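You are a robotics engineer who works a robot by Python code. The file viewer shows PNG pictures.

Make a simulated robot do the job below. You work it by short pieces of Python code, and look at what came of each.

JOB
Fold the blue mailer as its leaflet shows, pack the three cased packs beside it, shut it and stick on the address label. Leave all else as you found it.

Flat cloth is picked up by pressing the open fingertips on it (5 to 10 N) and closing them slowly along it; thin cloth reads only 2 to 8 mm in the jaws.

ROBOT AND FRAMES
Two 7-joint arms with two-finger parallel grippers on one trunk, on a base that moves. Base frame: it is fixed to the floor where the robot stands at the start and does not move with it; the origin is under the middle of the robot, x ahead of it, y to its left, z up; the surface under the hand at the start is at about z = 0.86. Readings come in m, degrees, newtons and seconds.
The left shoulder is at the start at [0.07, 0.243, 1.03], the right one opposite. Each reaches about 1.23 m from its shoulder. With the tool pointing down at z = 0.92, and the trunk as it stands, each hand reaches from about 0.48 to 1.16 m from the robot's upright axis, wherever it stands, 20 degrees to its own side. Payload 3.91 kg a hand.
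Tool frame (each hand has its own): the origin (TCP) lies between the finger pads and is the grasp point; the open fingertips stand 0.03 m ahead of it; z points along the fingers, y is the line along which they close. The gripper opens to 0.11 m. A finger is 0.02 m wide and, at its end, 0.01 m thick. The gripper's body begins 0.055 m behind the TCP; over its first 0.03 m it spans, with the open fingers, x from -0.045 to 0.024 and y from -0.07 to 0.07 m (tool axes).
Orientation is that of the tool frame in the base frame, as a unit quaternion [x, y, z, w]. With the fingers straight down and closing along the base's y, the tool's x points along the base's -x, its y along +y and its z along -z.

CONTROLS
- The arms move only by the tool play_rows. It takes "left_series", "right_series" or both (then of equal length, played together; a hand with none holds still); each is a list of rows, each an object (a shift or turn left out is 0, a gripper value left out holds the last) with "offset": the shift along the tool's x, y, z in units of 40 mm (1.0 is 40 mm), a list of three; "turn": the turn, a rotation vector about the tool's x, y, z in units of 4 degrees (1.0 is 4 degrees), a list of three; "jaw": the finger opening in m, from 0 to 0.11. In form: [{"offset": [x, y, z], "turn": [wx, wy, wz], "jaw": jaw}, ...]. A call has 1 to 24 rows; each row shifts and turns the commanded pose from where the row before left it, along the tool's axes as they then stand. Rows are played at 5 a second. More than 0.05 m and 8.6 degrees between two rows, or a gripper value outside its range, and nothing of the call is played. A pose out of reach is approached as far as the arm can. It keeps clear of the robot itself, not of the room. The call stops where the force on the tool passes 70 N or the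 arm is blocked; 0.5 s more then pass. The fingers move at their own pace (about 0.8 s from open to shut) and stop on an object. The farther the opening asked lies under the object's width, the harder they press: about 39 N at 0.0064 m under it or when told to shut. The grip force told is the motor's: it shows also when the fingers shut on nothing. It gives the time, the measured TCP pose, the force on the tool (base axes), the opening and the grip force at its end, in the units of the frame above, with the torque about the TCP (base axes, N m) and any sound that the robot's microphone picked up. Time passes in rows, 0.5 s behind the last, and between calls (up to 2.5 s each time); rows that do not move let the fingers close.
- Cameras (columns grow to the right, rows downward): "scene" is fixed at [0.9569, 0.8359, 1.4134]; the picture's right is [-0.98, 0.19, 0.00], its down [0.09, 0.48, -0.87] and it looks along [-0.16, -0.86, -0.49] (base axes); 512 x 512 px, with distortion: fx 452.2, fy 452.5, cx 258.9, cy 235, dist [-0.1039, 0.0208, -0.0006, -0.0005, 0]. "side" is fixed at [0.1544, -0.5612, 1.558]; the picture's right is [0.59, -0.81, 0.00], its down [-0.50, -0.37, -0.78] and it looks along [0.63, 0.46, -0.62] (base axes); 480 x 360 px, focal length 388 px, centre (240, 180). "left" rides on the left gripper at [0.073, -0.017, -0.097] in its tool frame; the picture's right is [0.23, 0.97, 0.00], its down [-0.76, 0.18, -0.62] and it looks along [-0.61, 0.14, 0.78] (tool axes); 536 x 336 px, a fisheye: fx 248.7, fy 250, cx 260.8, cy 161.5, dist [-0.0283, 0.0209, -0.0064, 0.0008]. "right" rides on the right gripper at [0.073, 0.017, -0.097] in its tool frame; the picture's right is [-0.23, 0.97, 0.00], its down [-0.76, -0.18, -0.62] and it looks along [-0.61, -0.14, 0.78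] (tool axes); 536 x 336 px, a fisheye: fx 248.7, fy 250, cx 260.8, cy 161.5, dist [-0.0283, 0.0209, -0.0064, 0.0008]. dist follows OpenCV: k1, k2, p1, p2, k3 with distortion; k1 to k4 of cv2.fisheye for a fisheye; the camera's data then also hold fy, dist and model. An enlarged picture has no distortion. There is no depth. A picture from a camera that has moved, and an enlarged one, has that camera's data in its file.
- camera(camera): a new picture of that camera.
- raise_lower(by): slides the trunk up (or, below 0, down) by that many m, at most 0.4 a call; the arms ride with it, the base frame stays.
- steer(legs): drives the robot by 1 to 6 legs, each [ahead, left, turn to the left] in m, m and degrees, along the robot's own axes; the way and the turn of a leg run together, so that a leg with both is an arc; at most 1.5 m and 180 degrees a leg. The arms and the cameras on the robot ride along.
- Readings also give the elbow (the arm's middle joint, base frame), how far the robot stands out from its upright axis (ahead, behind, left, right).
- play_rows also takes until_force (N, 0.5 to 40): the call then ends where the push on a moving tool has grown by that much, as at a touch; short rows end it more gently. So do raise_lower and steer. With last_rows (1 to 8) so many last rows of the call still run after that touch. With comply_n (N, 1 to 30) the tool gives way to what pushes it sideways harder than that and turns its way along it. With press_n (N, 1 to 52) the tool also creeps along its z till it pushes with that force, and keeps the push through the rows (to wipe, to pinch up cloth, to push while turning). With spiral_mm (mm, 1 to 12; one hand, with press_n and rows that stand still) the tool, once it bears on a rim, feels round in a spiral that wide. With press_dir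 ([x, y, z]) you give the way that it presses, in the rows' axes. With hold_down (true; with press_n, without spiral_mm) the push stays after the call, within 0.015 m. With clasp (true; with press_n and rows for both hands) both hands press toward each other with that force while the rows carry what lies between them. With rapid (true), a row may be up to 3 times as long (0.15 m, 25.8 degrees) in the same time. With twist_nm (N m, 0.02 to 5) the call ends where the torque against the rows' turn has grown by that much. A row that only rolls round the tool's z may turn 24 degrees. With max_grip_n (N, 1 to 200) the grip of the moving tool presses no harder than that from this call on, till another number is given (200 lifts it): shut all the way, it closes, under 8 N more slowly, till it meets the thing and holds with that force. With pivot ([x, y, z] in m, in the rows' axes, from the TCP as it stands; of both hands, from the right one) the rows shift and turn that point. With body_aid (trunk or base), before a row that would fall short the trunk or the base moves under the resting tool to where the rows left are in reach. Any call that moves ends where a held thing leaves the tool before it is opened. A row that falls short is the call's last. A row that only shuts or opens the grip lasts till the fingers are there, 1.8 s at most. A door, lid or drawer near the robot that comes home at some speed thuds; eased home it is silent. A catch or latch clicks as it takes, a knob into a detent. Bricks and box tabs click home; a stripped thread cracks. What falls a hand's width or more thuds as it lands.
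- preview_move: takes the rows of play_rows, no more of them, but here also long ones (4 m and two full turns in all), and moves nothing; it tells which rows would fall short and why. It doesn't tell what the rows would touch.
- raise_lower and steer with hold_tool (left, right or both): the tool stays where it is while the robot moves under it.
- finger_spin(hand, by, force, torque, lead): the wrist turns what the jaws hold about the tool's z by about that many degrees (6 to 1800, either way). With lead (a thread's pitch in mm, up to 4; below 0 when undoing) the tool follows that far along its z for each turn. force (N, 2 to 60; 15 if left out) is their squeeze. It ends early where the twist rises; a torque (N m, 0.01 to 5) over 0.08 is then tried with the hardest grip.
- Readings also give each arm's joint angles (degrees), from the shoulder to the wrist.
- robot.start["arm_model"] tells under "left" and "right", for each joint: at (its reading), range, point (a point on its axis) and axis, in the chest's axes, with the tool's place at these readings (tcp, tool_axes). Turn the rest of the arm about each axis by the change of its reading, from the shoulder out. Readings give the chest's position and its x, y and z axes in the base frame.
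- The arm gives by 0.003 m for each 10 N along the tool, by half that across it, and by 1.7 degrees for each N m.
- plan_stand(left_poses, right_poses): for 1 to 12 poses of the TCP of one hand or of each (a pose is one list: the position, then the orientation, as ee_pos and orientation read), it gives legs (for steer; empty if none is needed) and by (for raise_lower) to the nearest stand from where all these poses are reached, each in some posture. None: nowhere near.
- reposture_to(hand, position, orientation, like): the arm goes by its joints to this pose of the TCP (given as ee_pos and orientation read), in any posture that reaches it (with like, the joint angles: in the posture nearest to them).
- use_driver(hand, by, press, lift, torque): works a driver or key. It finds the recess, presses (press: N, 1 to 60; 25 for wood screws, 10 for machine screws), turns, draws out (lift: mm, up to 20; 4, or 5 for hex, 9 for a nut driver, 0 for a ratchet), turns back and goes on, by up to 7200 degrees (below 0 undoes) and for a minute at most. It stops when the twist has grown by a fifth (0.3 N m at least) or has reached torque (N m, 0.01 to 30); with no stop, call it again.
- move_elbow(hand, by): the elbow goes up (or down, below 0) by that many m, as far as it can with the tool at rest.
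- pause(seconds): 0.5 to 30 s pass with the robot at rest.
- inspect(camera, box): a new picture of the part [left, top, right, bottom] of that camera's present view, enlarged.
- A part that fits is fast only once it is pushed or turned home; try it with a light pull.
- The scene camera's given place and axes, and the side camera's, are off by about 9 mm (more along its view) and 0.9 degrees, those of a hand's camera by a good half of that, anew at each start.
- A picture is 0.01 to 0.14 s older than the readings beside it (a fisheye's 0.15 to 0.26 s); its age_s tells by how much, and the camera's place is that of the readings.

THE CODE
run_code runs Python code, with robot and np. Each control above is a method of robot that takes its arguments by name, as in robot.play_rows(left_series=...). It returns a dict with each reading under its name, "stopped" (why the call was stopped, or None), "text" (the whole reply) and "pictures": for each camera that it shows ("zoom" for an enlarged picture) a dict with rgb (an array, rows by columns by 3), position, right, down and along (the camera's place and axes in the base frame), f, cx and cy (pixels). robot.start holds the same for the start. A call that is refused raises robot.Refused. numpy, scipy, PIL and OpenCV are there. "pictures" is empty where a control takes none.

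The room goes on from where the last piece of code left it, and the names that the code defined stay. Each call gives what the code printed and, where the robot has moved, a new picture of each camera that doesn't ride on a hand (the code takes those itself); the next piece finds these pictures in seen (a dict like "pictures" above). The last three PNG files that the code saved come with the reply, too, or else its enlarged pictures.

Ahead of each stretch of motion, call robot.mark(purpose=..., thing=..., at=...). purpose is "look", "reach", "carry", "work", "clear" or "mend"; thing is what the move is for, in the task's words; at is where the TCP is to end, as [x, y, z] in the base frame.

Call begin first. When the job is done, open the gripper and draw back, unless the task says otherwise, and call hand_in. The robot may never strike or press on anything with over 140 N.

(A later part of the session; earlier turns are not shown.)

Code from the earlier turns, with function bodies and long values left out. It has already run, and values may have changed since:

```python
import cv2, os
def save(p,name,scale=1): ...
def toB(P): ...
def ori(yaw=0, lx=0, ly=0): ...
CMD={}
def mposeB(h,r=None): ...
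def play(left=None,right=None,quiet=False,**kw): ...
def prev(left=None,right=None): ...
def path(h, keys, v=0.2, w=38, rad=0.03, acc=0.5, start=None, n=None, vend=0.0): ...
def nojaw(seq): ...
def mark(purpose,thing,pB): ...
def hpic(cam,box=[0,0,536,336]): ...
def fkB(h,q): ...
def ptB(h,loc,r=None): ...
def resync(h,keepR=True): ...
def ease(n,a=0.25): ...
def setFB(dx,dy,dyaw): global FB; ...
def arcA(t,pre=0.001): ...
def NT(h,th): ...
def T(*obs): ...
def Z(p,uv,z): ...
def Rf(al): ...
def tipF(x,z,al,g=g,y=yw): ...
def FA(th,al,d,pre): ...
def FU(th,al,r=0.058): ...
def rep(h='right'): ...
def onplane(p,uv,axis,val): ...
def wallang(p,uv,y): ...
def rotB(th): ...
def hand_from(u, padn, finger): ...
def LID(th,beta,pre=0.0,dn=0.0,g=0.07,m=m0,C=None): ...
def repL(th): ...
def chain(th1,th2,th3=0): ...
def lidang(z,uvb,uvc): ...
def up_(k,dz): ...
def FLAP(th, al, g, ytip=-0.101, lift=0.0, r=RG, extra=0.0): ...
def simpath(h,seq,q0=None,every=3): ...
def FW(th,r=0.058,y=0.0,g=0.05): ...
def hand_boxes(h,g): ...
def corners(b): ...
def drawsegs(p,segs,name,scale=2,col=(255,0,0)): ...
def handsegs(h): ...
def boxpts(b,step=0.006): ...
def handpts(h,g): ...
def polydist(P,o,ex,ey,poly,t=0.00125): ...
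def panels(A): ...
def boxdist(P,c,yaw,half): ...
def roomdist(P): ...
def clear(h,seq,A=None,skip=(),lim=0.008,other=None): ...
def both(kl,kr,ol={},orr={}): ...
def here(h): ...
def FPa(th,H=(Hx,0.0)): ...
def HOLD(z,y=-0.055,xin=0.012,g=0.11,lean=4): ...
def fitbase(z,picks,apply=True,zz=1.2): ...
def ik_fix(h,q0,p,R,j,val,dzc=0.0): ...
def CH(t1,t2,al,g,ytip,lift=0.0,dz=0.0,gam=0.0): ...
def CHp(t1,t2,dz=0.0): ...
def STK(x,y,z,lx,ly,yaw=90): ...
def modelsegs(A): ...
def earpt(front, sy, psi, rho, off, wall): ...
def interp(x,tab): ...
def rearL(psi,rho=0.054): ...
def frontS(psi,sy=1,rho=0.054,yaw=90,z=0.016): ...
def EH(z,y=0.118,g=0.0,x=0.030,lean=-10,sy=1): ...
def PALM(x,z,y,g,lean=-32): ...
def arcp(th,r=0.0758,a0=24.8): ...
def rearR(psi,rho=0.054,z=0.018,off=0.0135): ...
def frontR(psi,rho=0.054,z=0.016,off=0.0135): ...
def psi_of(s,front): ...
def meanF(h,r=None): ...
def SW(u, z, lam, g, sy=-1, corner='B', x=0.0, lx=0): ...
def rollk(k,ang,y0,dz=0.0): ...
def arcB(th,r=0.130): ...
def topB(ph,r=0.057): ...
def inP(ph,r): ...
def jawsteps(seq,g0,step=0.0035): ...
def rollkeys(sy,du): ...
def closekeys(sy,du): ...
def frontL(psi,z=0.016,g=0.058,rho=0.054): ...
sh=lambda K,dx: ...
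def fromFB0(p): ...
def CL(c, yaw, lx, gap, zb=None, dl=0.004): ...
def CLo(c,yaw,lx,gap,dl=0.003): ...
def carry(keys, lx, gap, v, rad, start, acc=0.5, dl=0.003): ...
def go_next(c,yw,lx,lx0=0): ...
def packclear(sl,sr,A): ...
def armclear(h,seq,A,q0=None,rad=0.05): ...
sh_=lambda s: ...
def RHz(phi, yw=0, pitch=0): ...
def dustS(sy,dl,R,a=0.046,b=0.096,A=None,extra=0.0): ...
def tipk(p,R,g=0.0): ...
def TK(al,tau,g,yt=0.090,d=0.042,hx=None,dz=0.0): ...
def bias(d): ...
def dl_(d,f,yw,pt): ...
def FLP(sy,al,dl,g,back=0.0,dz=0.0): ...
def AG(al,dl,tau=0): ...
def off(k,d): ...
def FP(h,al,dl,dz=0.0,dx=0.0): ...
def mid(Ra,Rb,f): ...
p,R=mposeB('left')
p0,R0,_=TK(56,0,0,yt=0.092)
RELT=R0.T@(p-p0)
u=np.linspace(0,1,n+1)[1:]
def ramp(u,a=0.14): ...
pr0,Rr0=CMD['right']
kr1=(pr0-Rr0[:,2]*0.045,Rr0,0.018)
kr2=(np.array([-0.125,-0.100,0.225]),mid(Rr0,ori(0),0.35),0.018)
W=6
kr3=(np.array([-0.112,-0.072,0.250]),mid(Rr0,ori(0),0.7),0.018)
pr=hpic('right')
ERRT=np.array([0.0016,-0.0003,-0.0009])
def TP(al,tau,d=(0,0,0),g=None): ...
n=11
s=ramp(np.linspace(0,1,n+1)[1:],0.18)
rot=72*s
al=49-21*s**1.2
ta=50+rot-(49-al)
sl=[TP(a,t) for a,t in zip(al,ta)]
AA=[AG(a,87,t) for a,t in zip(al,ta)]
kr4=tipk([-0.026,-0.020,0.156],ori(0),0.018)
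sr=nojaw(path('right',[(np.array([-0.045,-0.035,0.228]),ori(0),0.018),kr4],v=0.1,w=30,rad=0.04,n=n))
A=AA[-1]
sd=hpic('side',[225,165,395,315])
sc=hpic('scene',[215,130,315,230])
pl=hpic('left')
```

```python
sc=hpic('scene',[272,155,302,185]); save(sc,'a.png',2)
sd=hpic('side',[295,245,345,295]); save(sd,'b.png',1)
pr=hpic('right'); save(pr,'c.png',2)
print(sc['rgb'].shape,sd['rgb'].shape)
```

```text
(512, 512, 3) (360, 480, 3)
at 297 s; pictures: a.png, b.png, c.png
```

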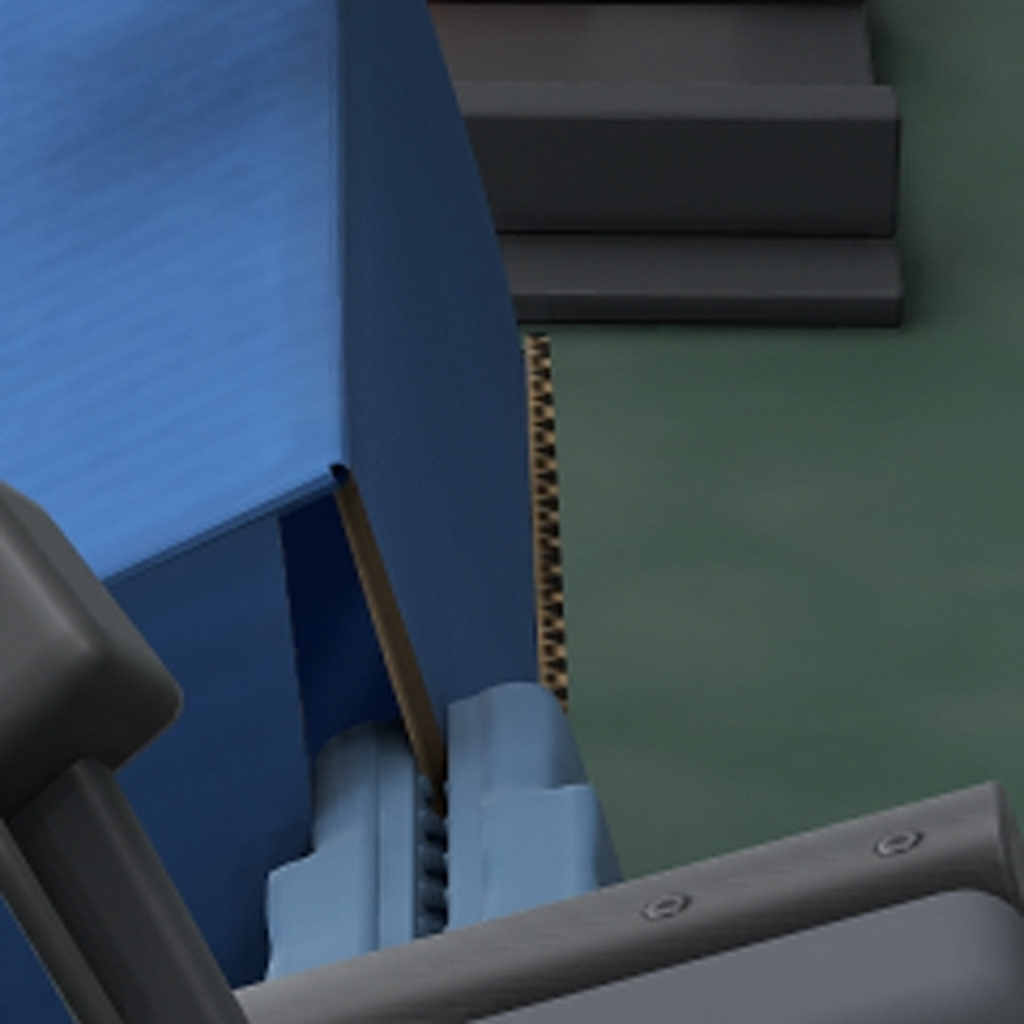

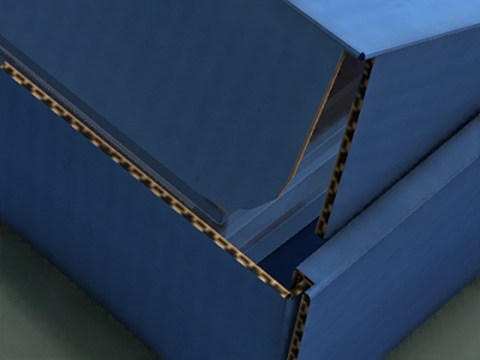

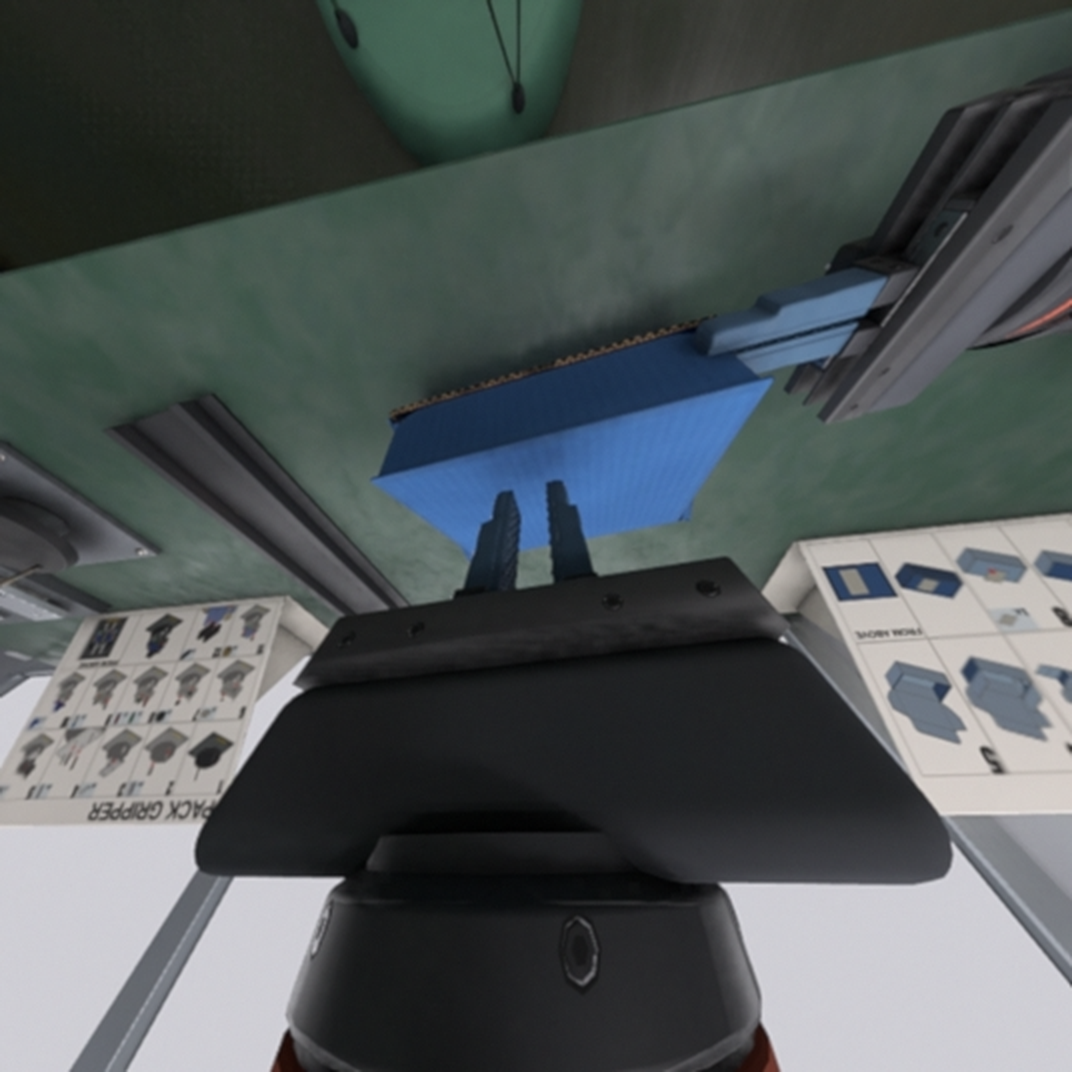

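```python
zr=hpic('right',[190,150,310,230]); save(zr,'a.png',2)
print(np.round(toB(sc['position'])*1000),np.round(toB(zr['position'])*1000))
for uv in [(526,345),(531,500),(538,670)]: print('wall inner',Z(sc,uv,73))
for uv in [(549,345),(566,670)]: print('wall outer',Z(sc,uv,73))
for uv in [(521,350),(527,500),(535,670)]: print('tuck tip',Z(sc,uv,82.5))
s2=hpic('side',[255,225,355,310]); save(s2,'b.png',2)
```

```text
[ -57. 1175.  561.] [-98.  -1. 285.]
wall inner [ -79.  -115.6   73. ]
wall inner [-79.3 -69.2  73. ]
wall inner [-79.7 -21.4  73. ]
wall outer [ -81.5 -115.7   73. ]
wall outer [-82.6 -21.6  73. ]
tuck tip [-78.  -88.9  82.5]
tuck tip [-78.4 -45.   82.5]
tuck tip [-78.9   1.9  82.5]
at 297 s; pictures: a.png, b.png
```

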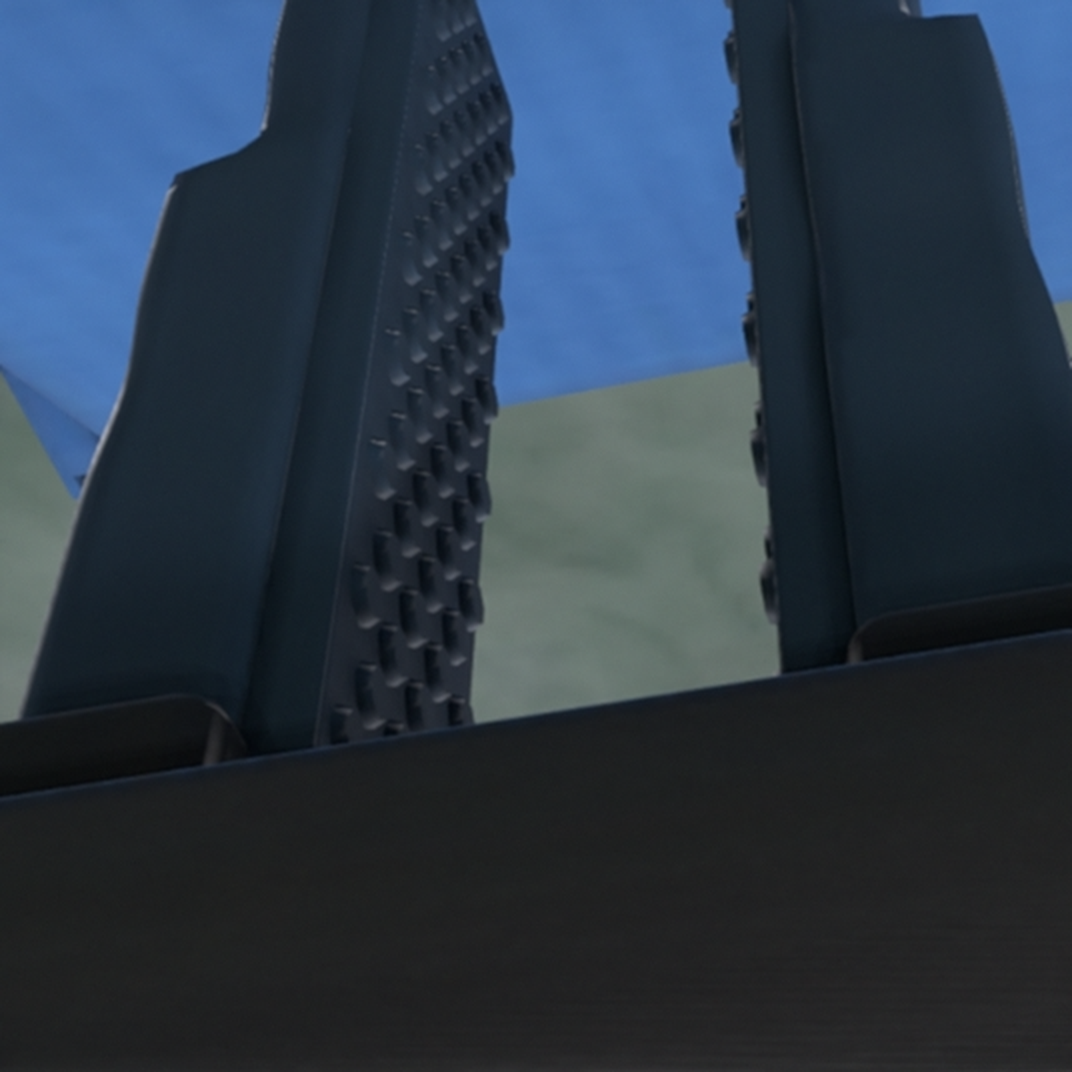

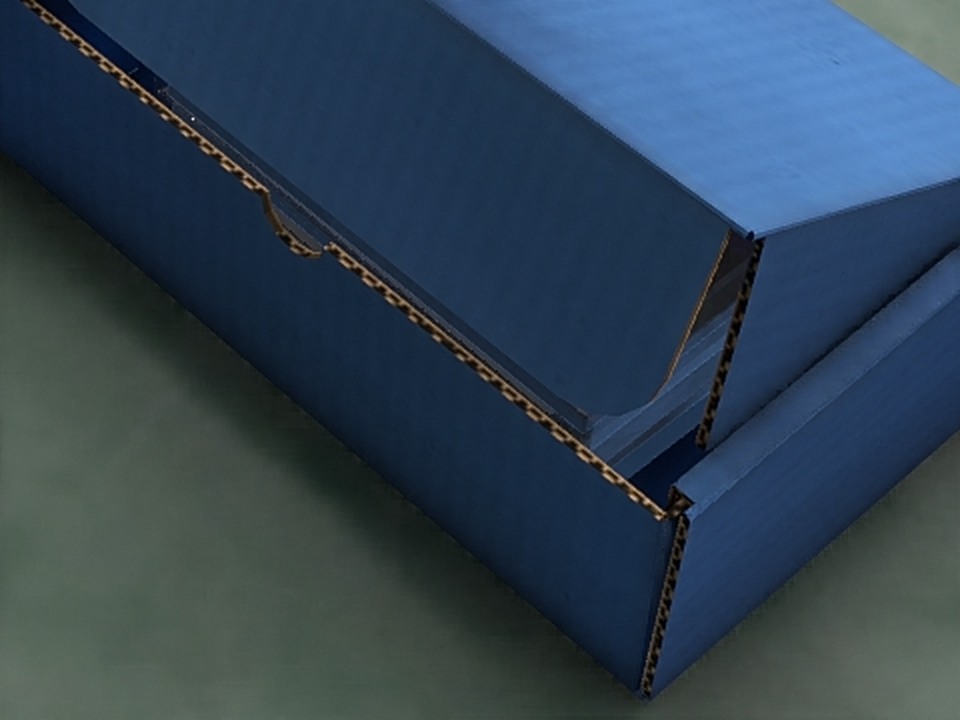

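```python
p,R=mposeB('left')
def fsegs(p,R,g):
    S=[]
    for s in (1,-1):
        for (z0,z1,t) in ((0.005,0.03,0.010),(-0.03,0.005,0.015)):
            c=[np.array([x,s*(g/2+y),z]) for z in (z0,z1) for x,y in ((-0.01,0),(0.01,0),(0.01,t),(-0.01,t))]
            for i in range(4): S+=[(c[i],c[(i+1)%4]),(c[4+i],c[4+(i+1)%4]),(c[i],c[4+i])]
    return [(p+R@a,p+R@b) for a,b in S]
drawsegs(sc,fsegs(p,R,0.0025),'a.png',2)
print('crease corner',onplane(sc,(340,470),1,0.1035)*1000,'flap top',onplane(sc,(280,515),1,0.108)*1000,'flap',onplane(sc,(310,825),1,0.110)*1000,'tuck edge',onplane(sc,(430,780),1,0.1035)*1000)
zl=hpic('left',[230,110,340,220]); drawsegs(zl,fsegs(p,R,0.0025),'b.png',2); save(zl,'c.png',2)
```

```text
crease corner [-58.53882643 103.5        143.3576348 ] flap top [-53.11278065 108.         140.62276477] flap [-56.49251324 110.         110.76829925] tuck edge [-67.59279886 103.5        112.75719635]
at 297 s; pictures: a.png, b.png, c.png
```

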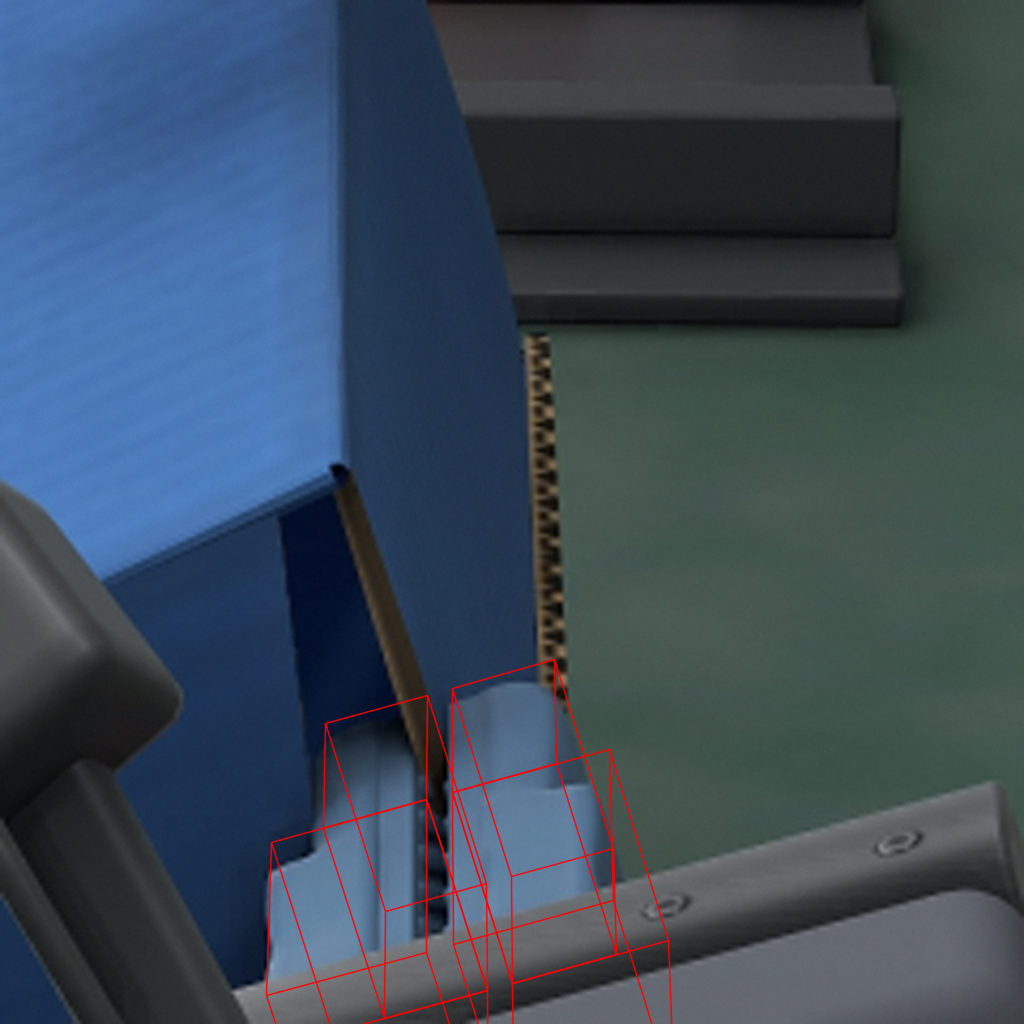

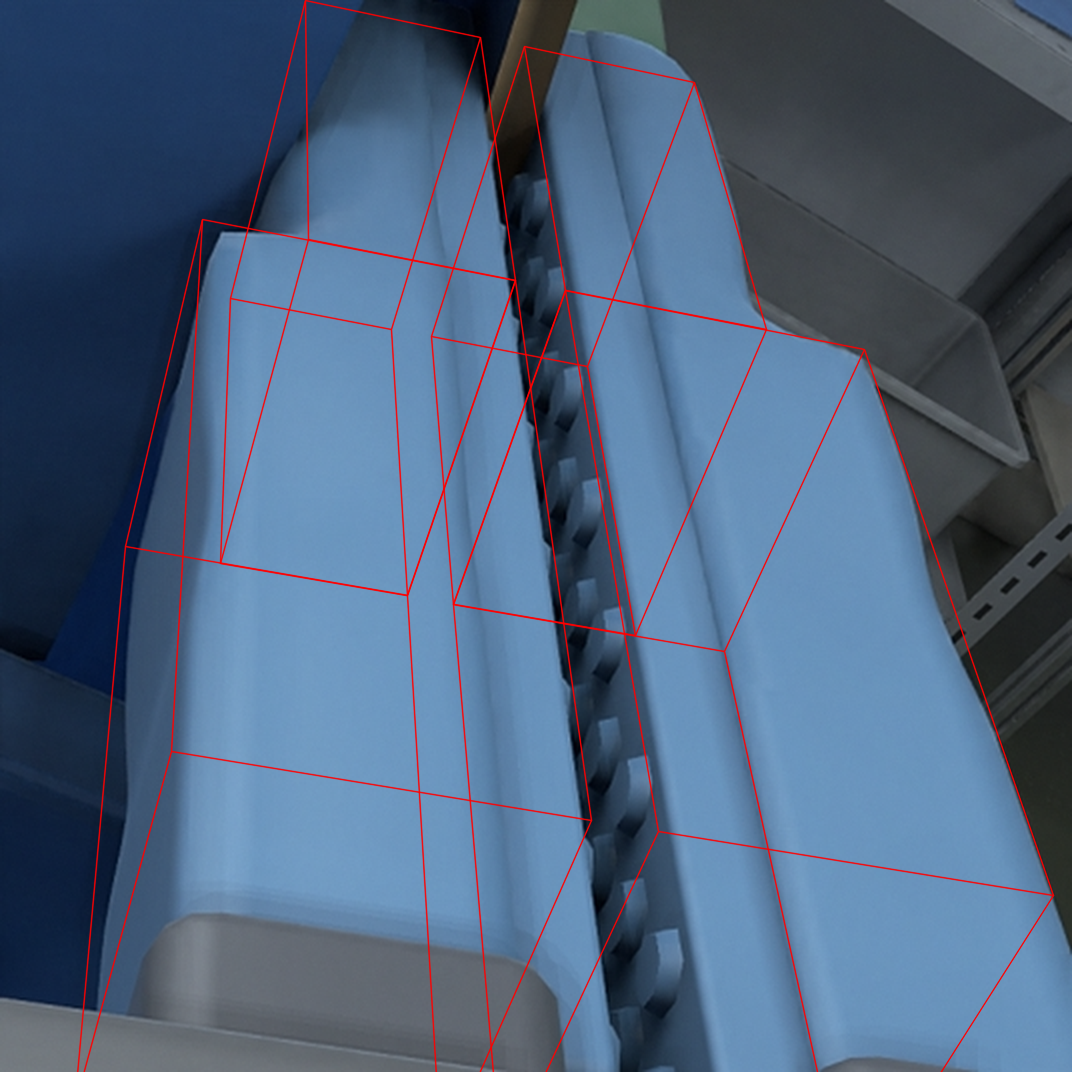

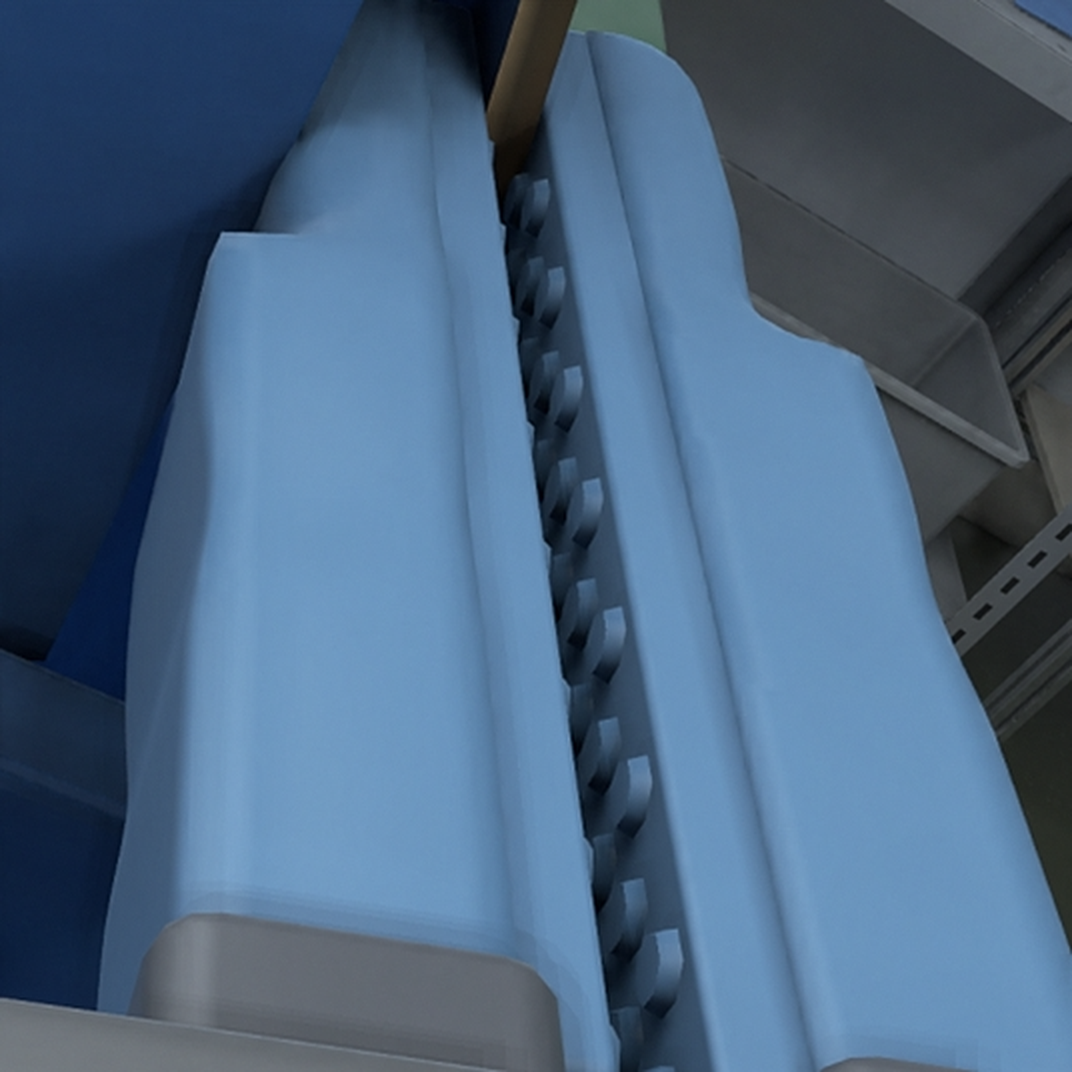

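```python
sl=[TP(27.5,101.5,(0.0003,0,0)),TP(26.7,102,(0.0007,0,0)),TP(26.2,102.2,(0.001,0,0))]
mark('work','tuck flap of the mailer',sl[-1][0])
r=play(left=sl)
sc=hpic('scene',[272,155,302,185]); save(sc,'a.png',2)
s2=hpic('side',[255,225,355,310]); save(s2,'b.png',2)
```

```text
left p [-71.5 119.8 101.7] err [ 0.7 -1.6  0.1] [0.2 0.8 0.1] F [-0.94 -2.08  0.5 ] M [0.34 0.17 0.  ] gap 0.002 grip 39.1 q [  33   63  -64  109  -12   42 -101]
right p [-25.  -17.3 185.8] err [ 1.   2.7 -0.2] [-0.1  0.2 -0.2] F [0.71 0.48 0.4 ] M [ 0.   -0.01  0.  ] gap 0.0184 grip 0.0 q [ 86  22 -97 106  84 -82  79]
  | left joints allow a turn about the tool's z of: [110.0, -320.0] / stops so far: 1
at 298 s; pictures: scene, side, a.png, b.png
```

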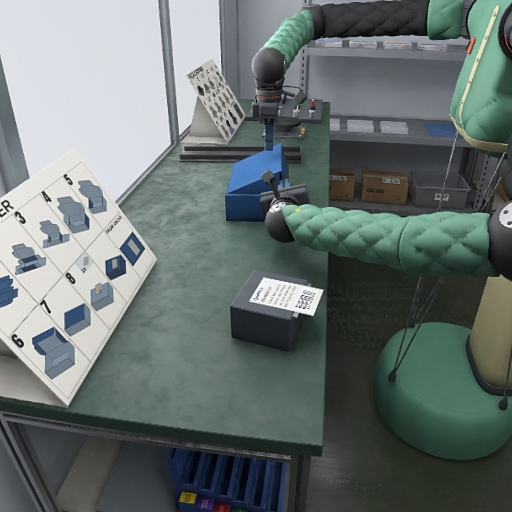

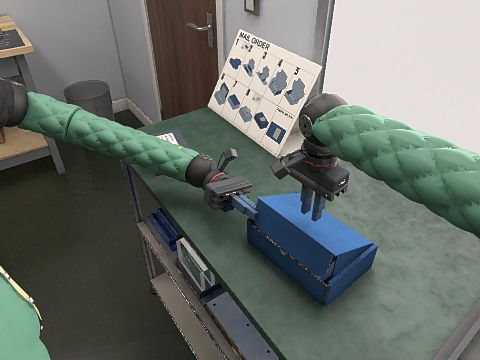

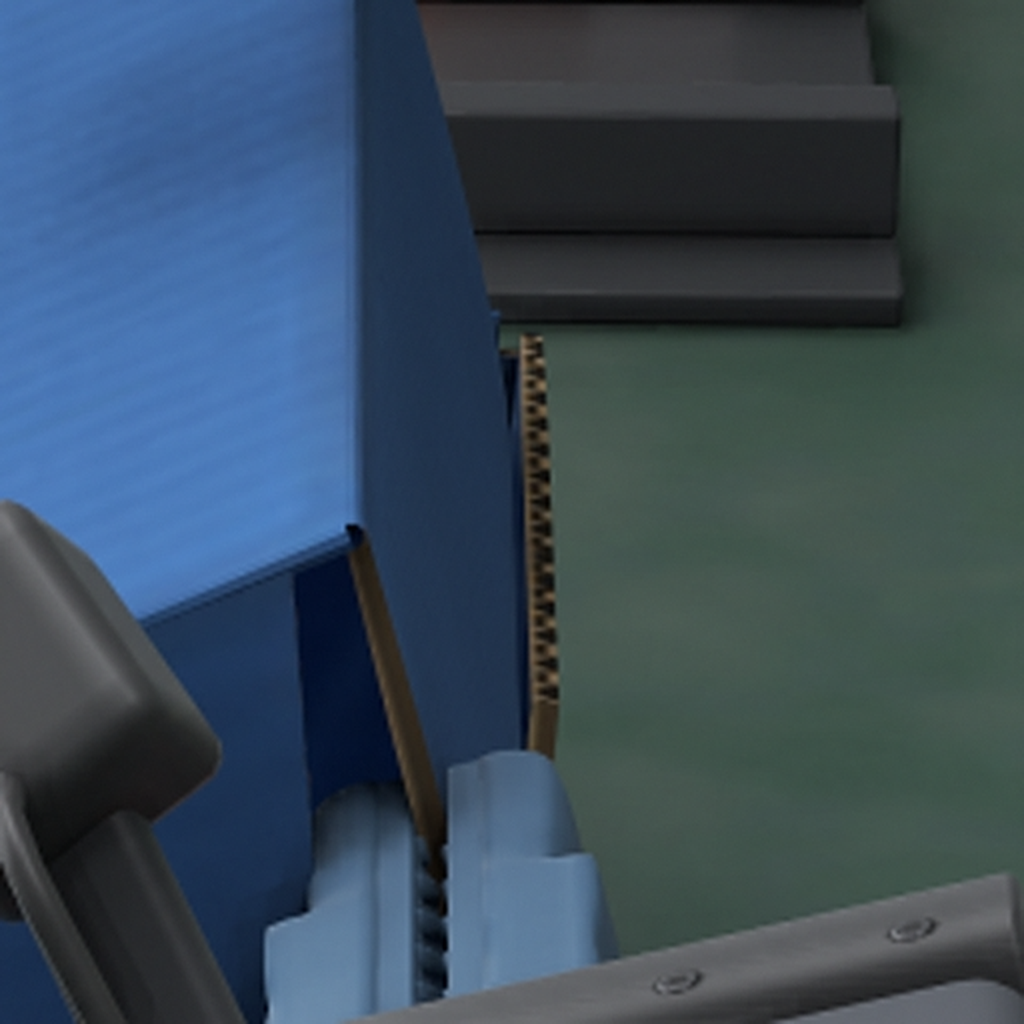

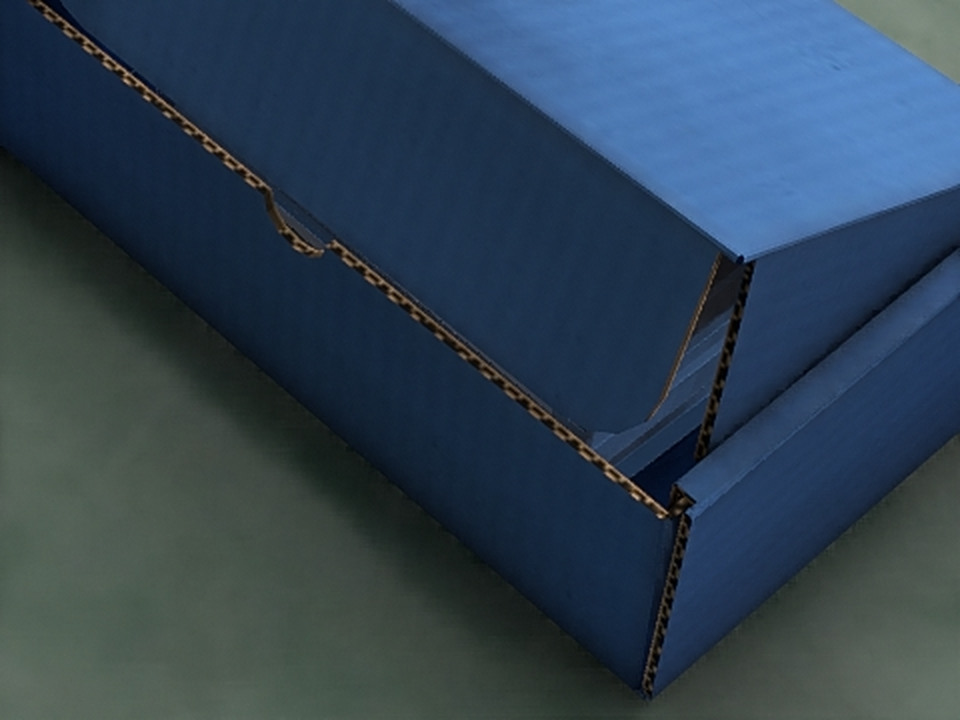

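```python
sl=[TP(a,102.4,(0.001,0,0)) for a in (25.5,24.8,24.1,23.4)]
mark('work','tuck flap of the mailer',sl[-1][0])
r=play(left=sl,until_force=5)
sc=hpic('scene',[272,160,302,190]); save(sc,'a.png',2)
s2=hpic('side',[240,195,355,310]); save(s2,'b.png',2)
pl=hpic('left',[130,20,330,220]); save(pl,'c.png',1.5)
```

```text
left p [-71.5 120.8  93.6] err [ 1.7 -0.6 -0.5] [0.2 0.9 0.2] F [ 0.11 -1.72  0.8 ] M [0.42 0.28 0.01] gap 0.002 grip 39.1 q [  32   62  -64  108  -13   42 -104]
right p [-24.9 -17.3 185.8] err [ 1.1  2.7 -0.2] [-0.1  0.2 -0.2] F [-0.07 -0.12  0.1 ] M [-0.03 -0.01 -0.01] gap 0.0184 grip 0.1 q [ 86  22 -97 106  84 -82  79]
  | left joints allow a turn about the tool's z of: [110.0, -320.0] / stops so far: 1
at 299 s; pictures: scene, side, a.png, b.png, c.png
```

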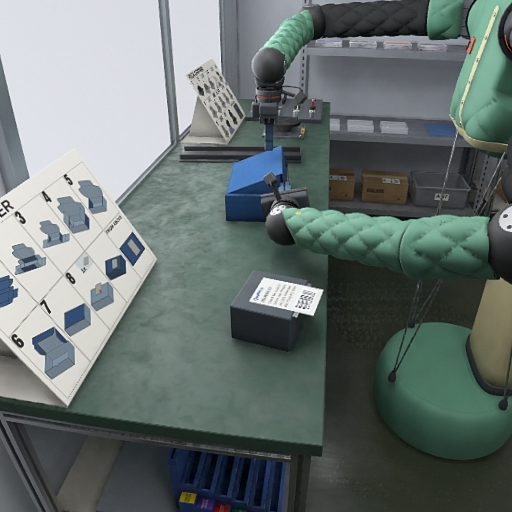

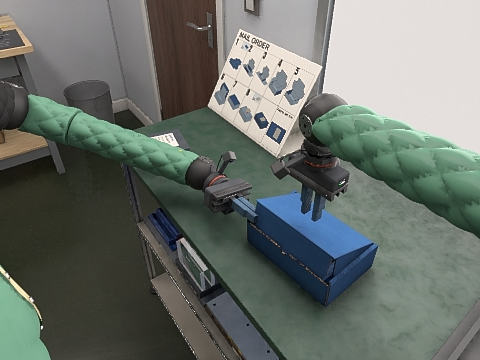

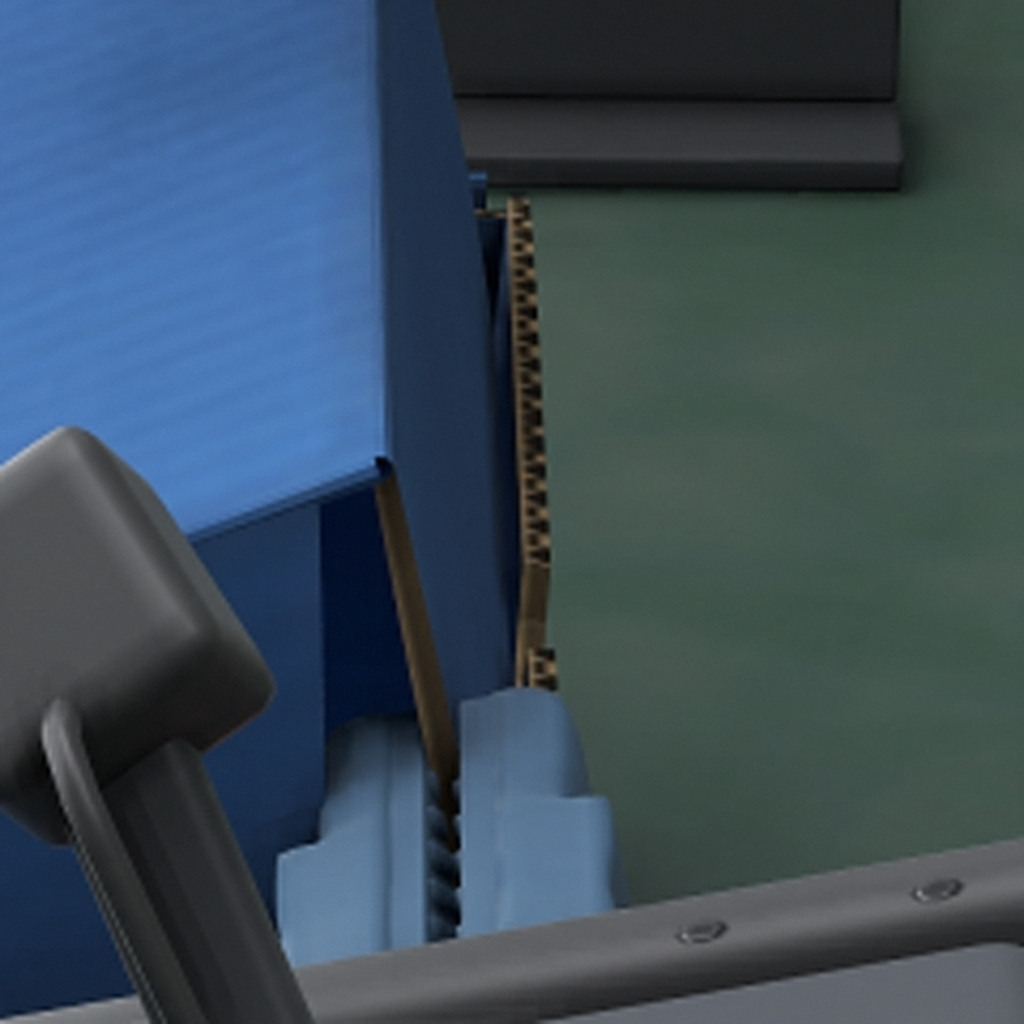

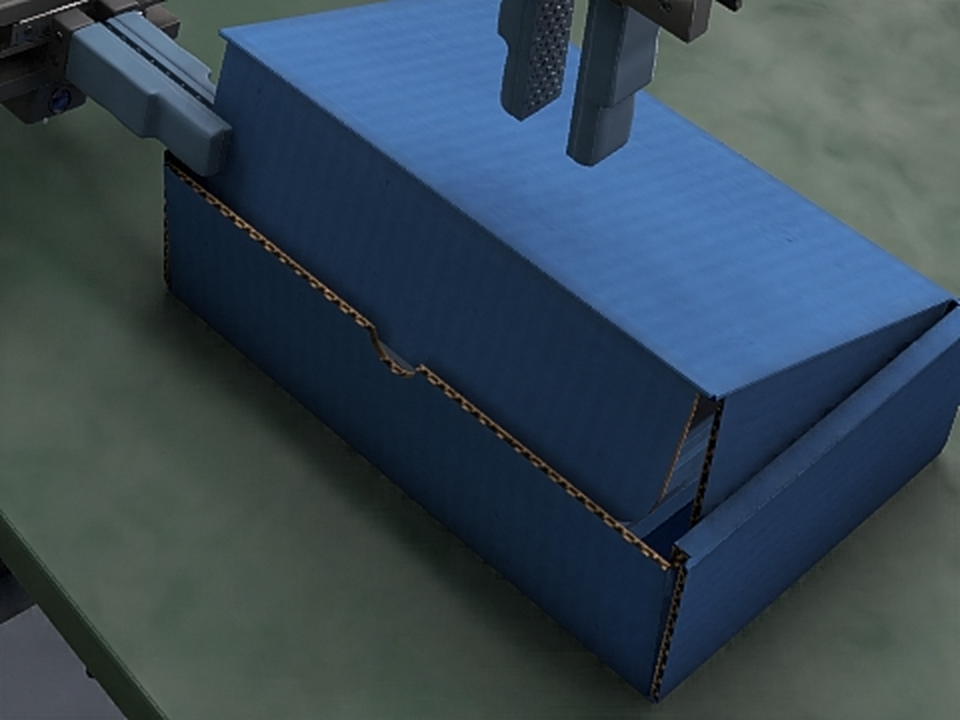

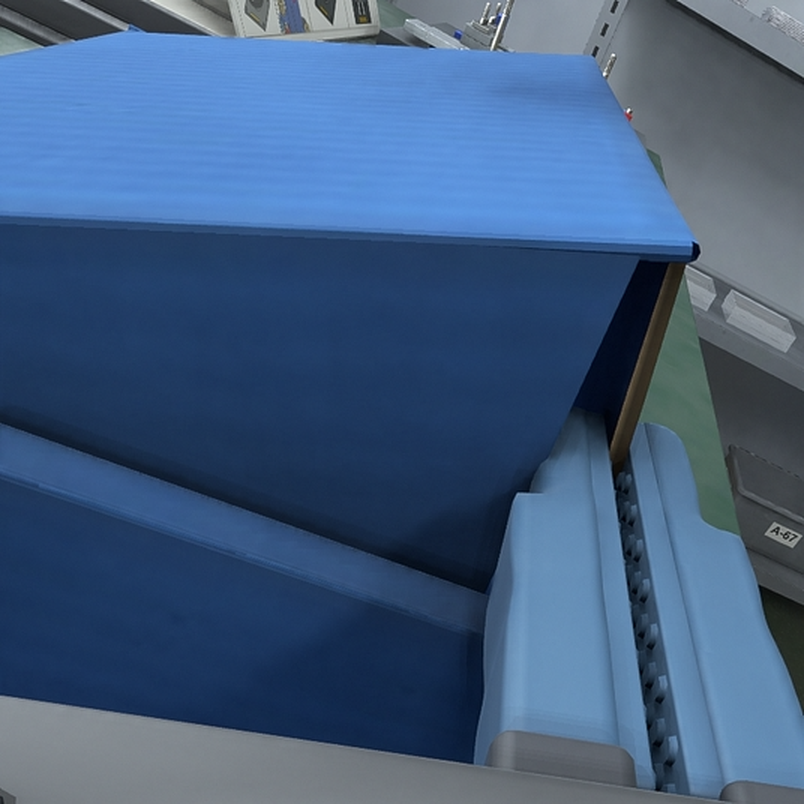

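```python
zl1=hpic('scene',[222,255,332,365]); save(zl1,'a.png',2)
zl2=hpic('scene',[60,225,160,325]); save(zl2,'b.png',2)
zl3=hpic('side',[225,100,305,160]); save(zl3,'c.png',2)
```

```text
at 299 s; pictures: a.png, b.png, c.png
```

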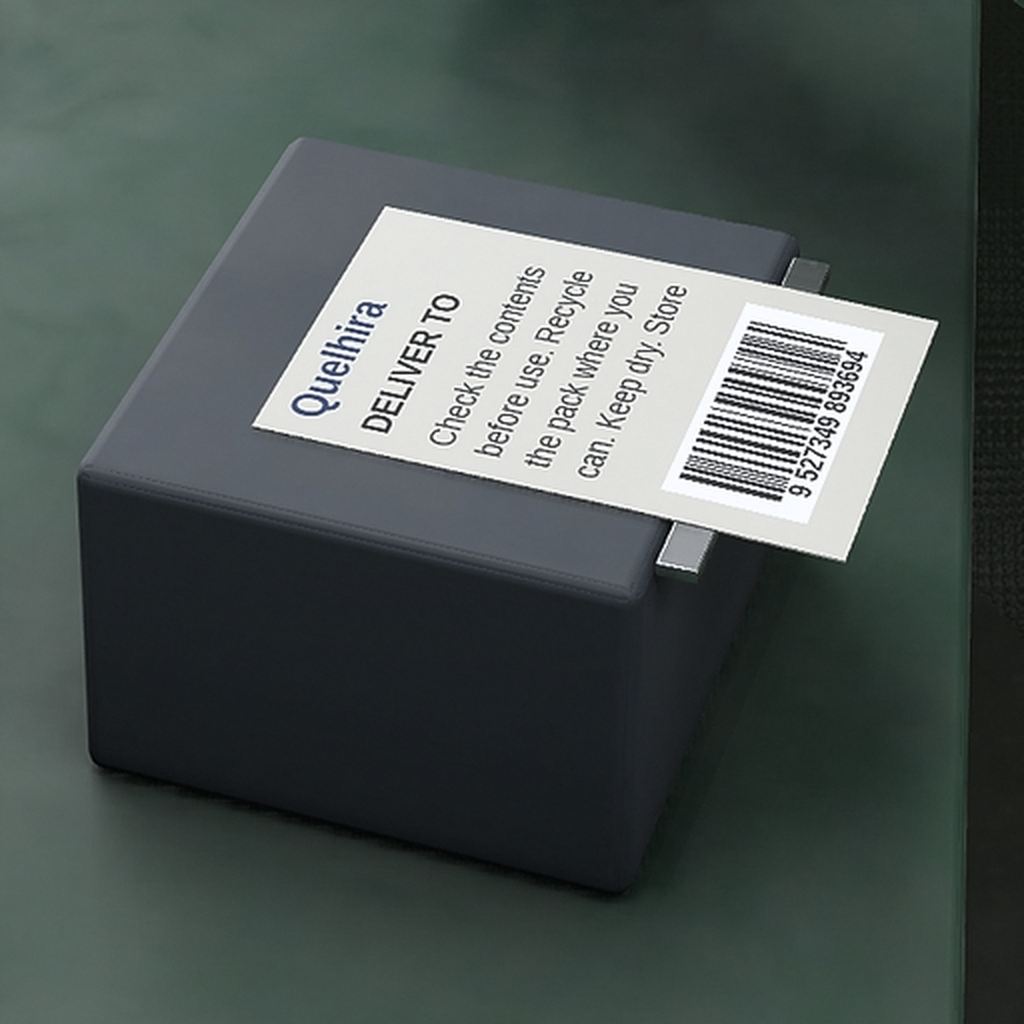

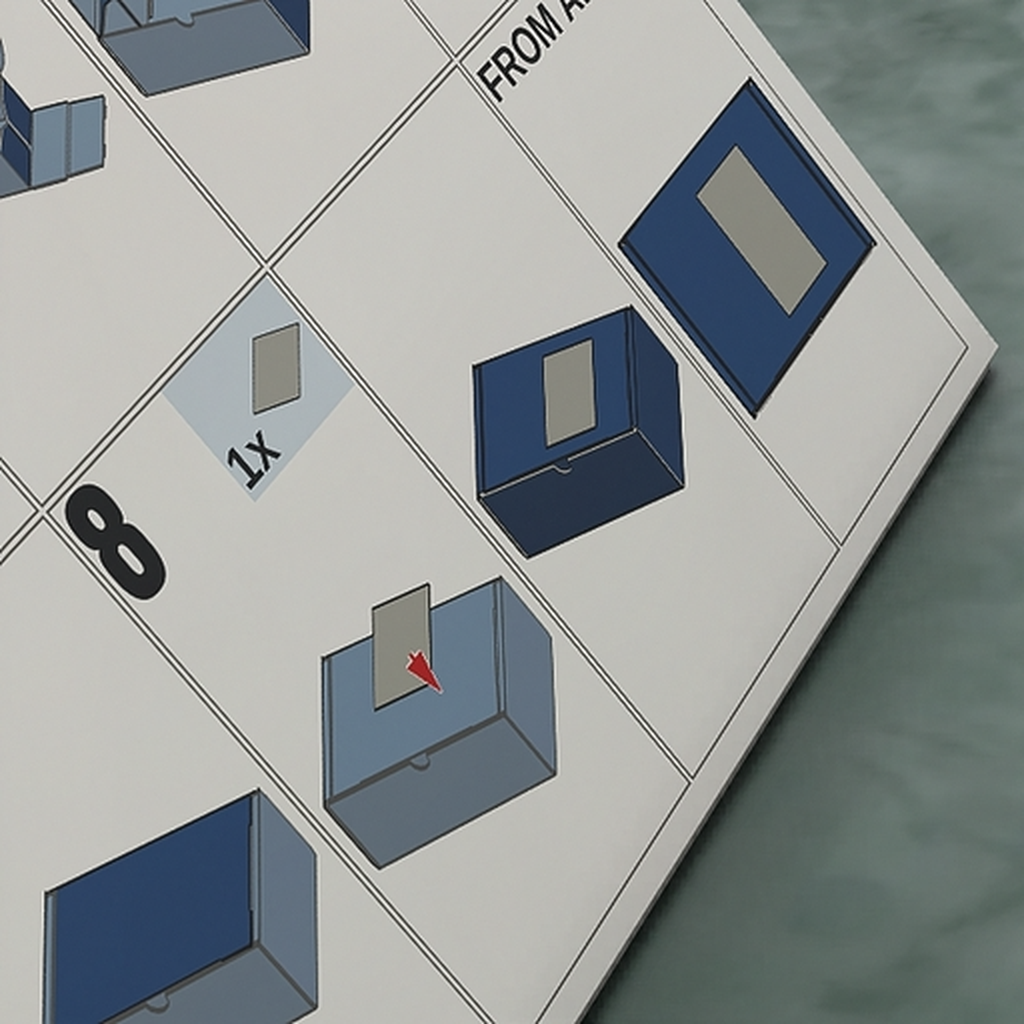

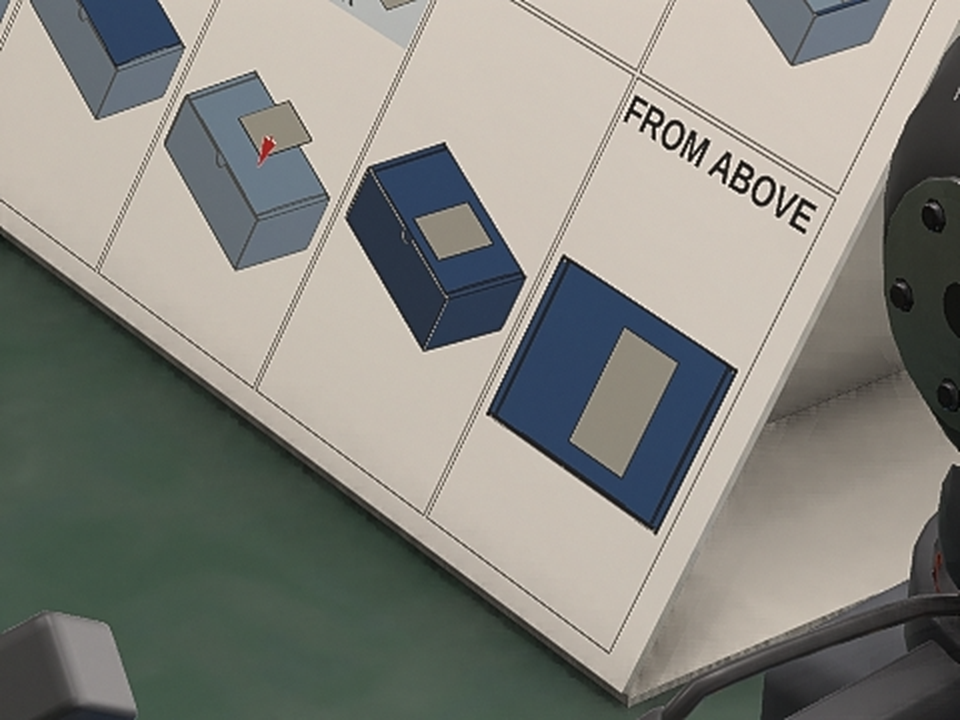

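```python
dst=np.float32([[81,122],[81,-122],[-81,-122],[-81,122]])
for src,lab in (([(563,256),(737,370),(655,533),(488,413)],[(624,327),(678,363),(623,478),(569,441)]),([(619,245),(751,79),(876,243),(754,416)],[(696,195),(736,146),(827,265),(789,316)])):
    H=cv2.getPerspectiveTransform(np.float32(src),dst); q=cv2.perspectiveTransform(np.float32([lab]),H)[0]; print(np.round(q,1).tolist(),q.mean(0))
LC=[(386,207),(253,427),(846,561),(939,321)]
for uv in LC: print('label',Z(zl1,uv,75))
for uv in [(660,563),(697,572),(797,256),(830,265)]: print('bar',Z(zl1,uv,74))
for uv in [(90,765),(630,893)]: print('foot',Z(zl1,uv,0))
for uv in [(80,470),(640,597),(300,138),(795,235)]: print('top',Z(zl1,uv,74))
print([np.round(fromFB0(np.array(c)/1000)*1000,1) for c in [(-56.8,470.3,75),(-41.2,544.7,75),(-153.3,567.4,75),(-168.7,493.7,75)]])
```

```text
[[57.5, 17.299999237060547], [57.400001525878906, -58.29999923706055], [-57.0, -60.5], [-57.900001525878906, 16.600000381469727]] [ -0.01063824 -21.209837  ]
[[58.5, 17.299999237060547], [57.400001525878906, -56.599998474121094], [-58.5, -56.099998474121094], [-57.5, 18.299999237060547]] [ -0.01729965 -19.293968  ]
label [-30.7 483.2  75. ]
label [ -8.6 555.9  75. ]
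label [-117.6  589.6   75. ]
label [-139.7  516.7   75. ]
bar [-84.3 590.5  74. ]
bar [-90.9 592.6  74. ]
bar [-113.2  495.    74. ]
bar [-119.6  497.7   74. ]
foot [ 23.5 567.2   0. ]
foot [-81.2 597.    0. ]
top [ 22.7 568.9  74. ]
top [-80.6 599.9  74. ]
top [-11.7 457.7  74. ]
top [-113.1  487.8   74. ]
[array([-30.5, 481.9,  74.2]), array([ -8.2, 554.5,  74.2]), array([-117.7,  587.5,   74.2]), array([-139.8,  515.5,   74.2])]
at 299 s; pictures: none, as the robot has not moved
```

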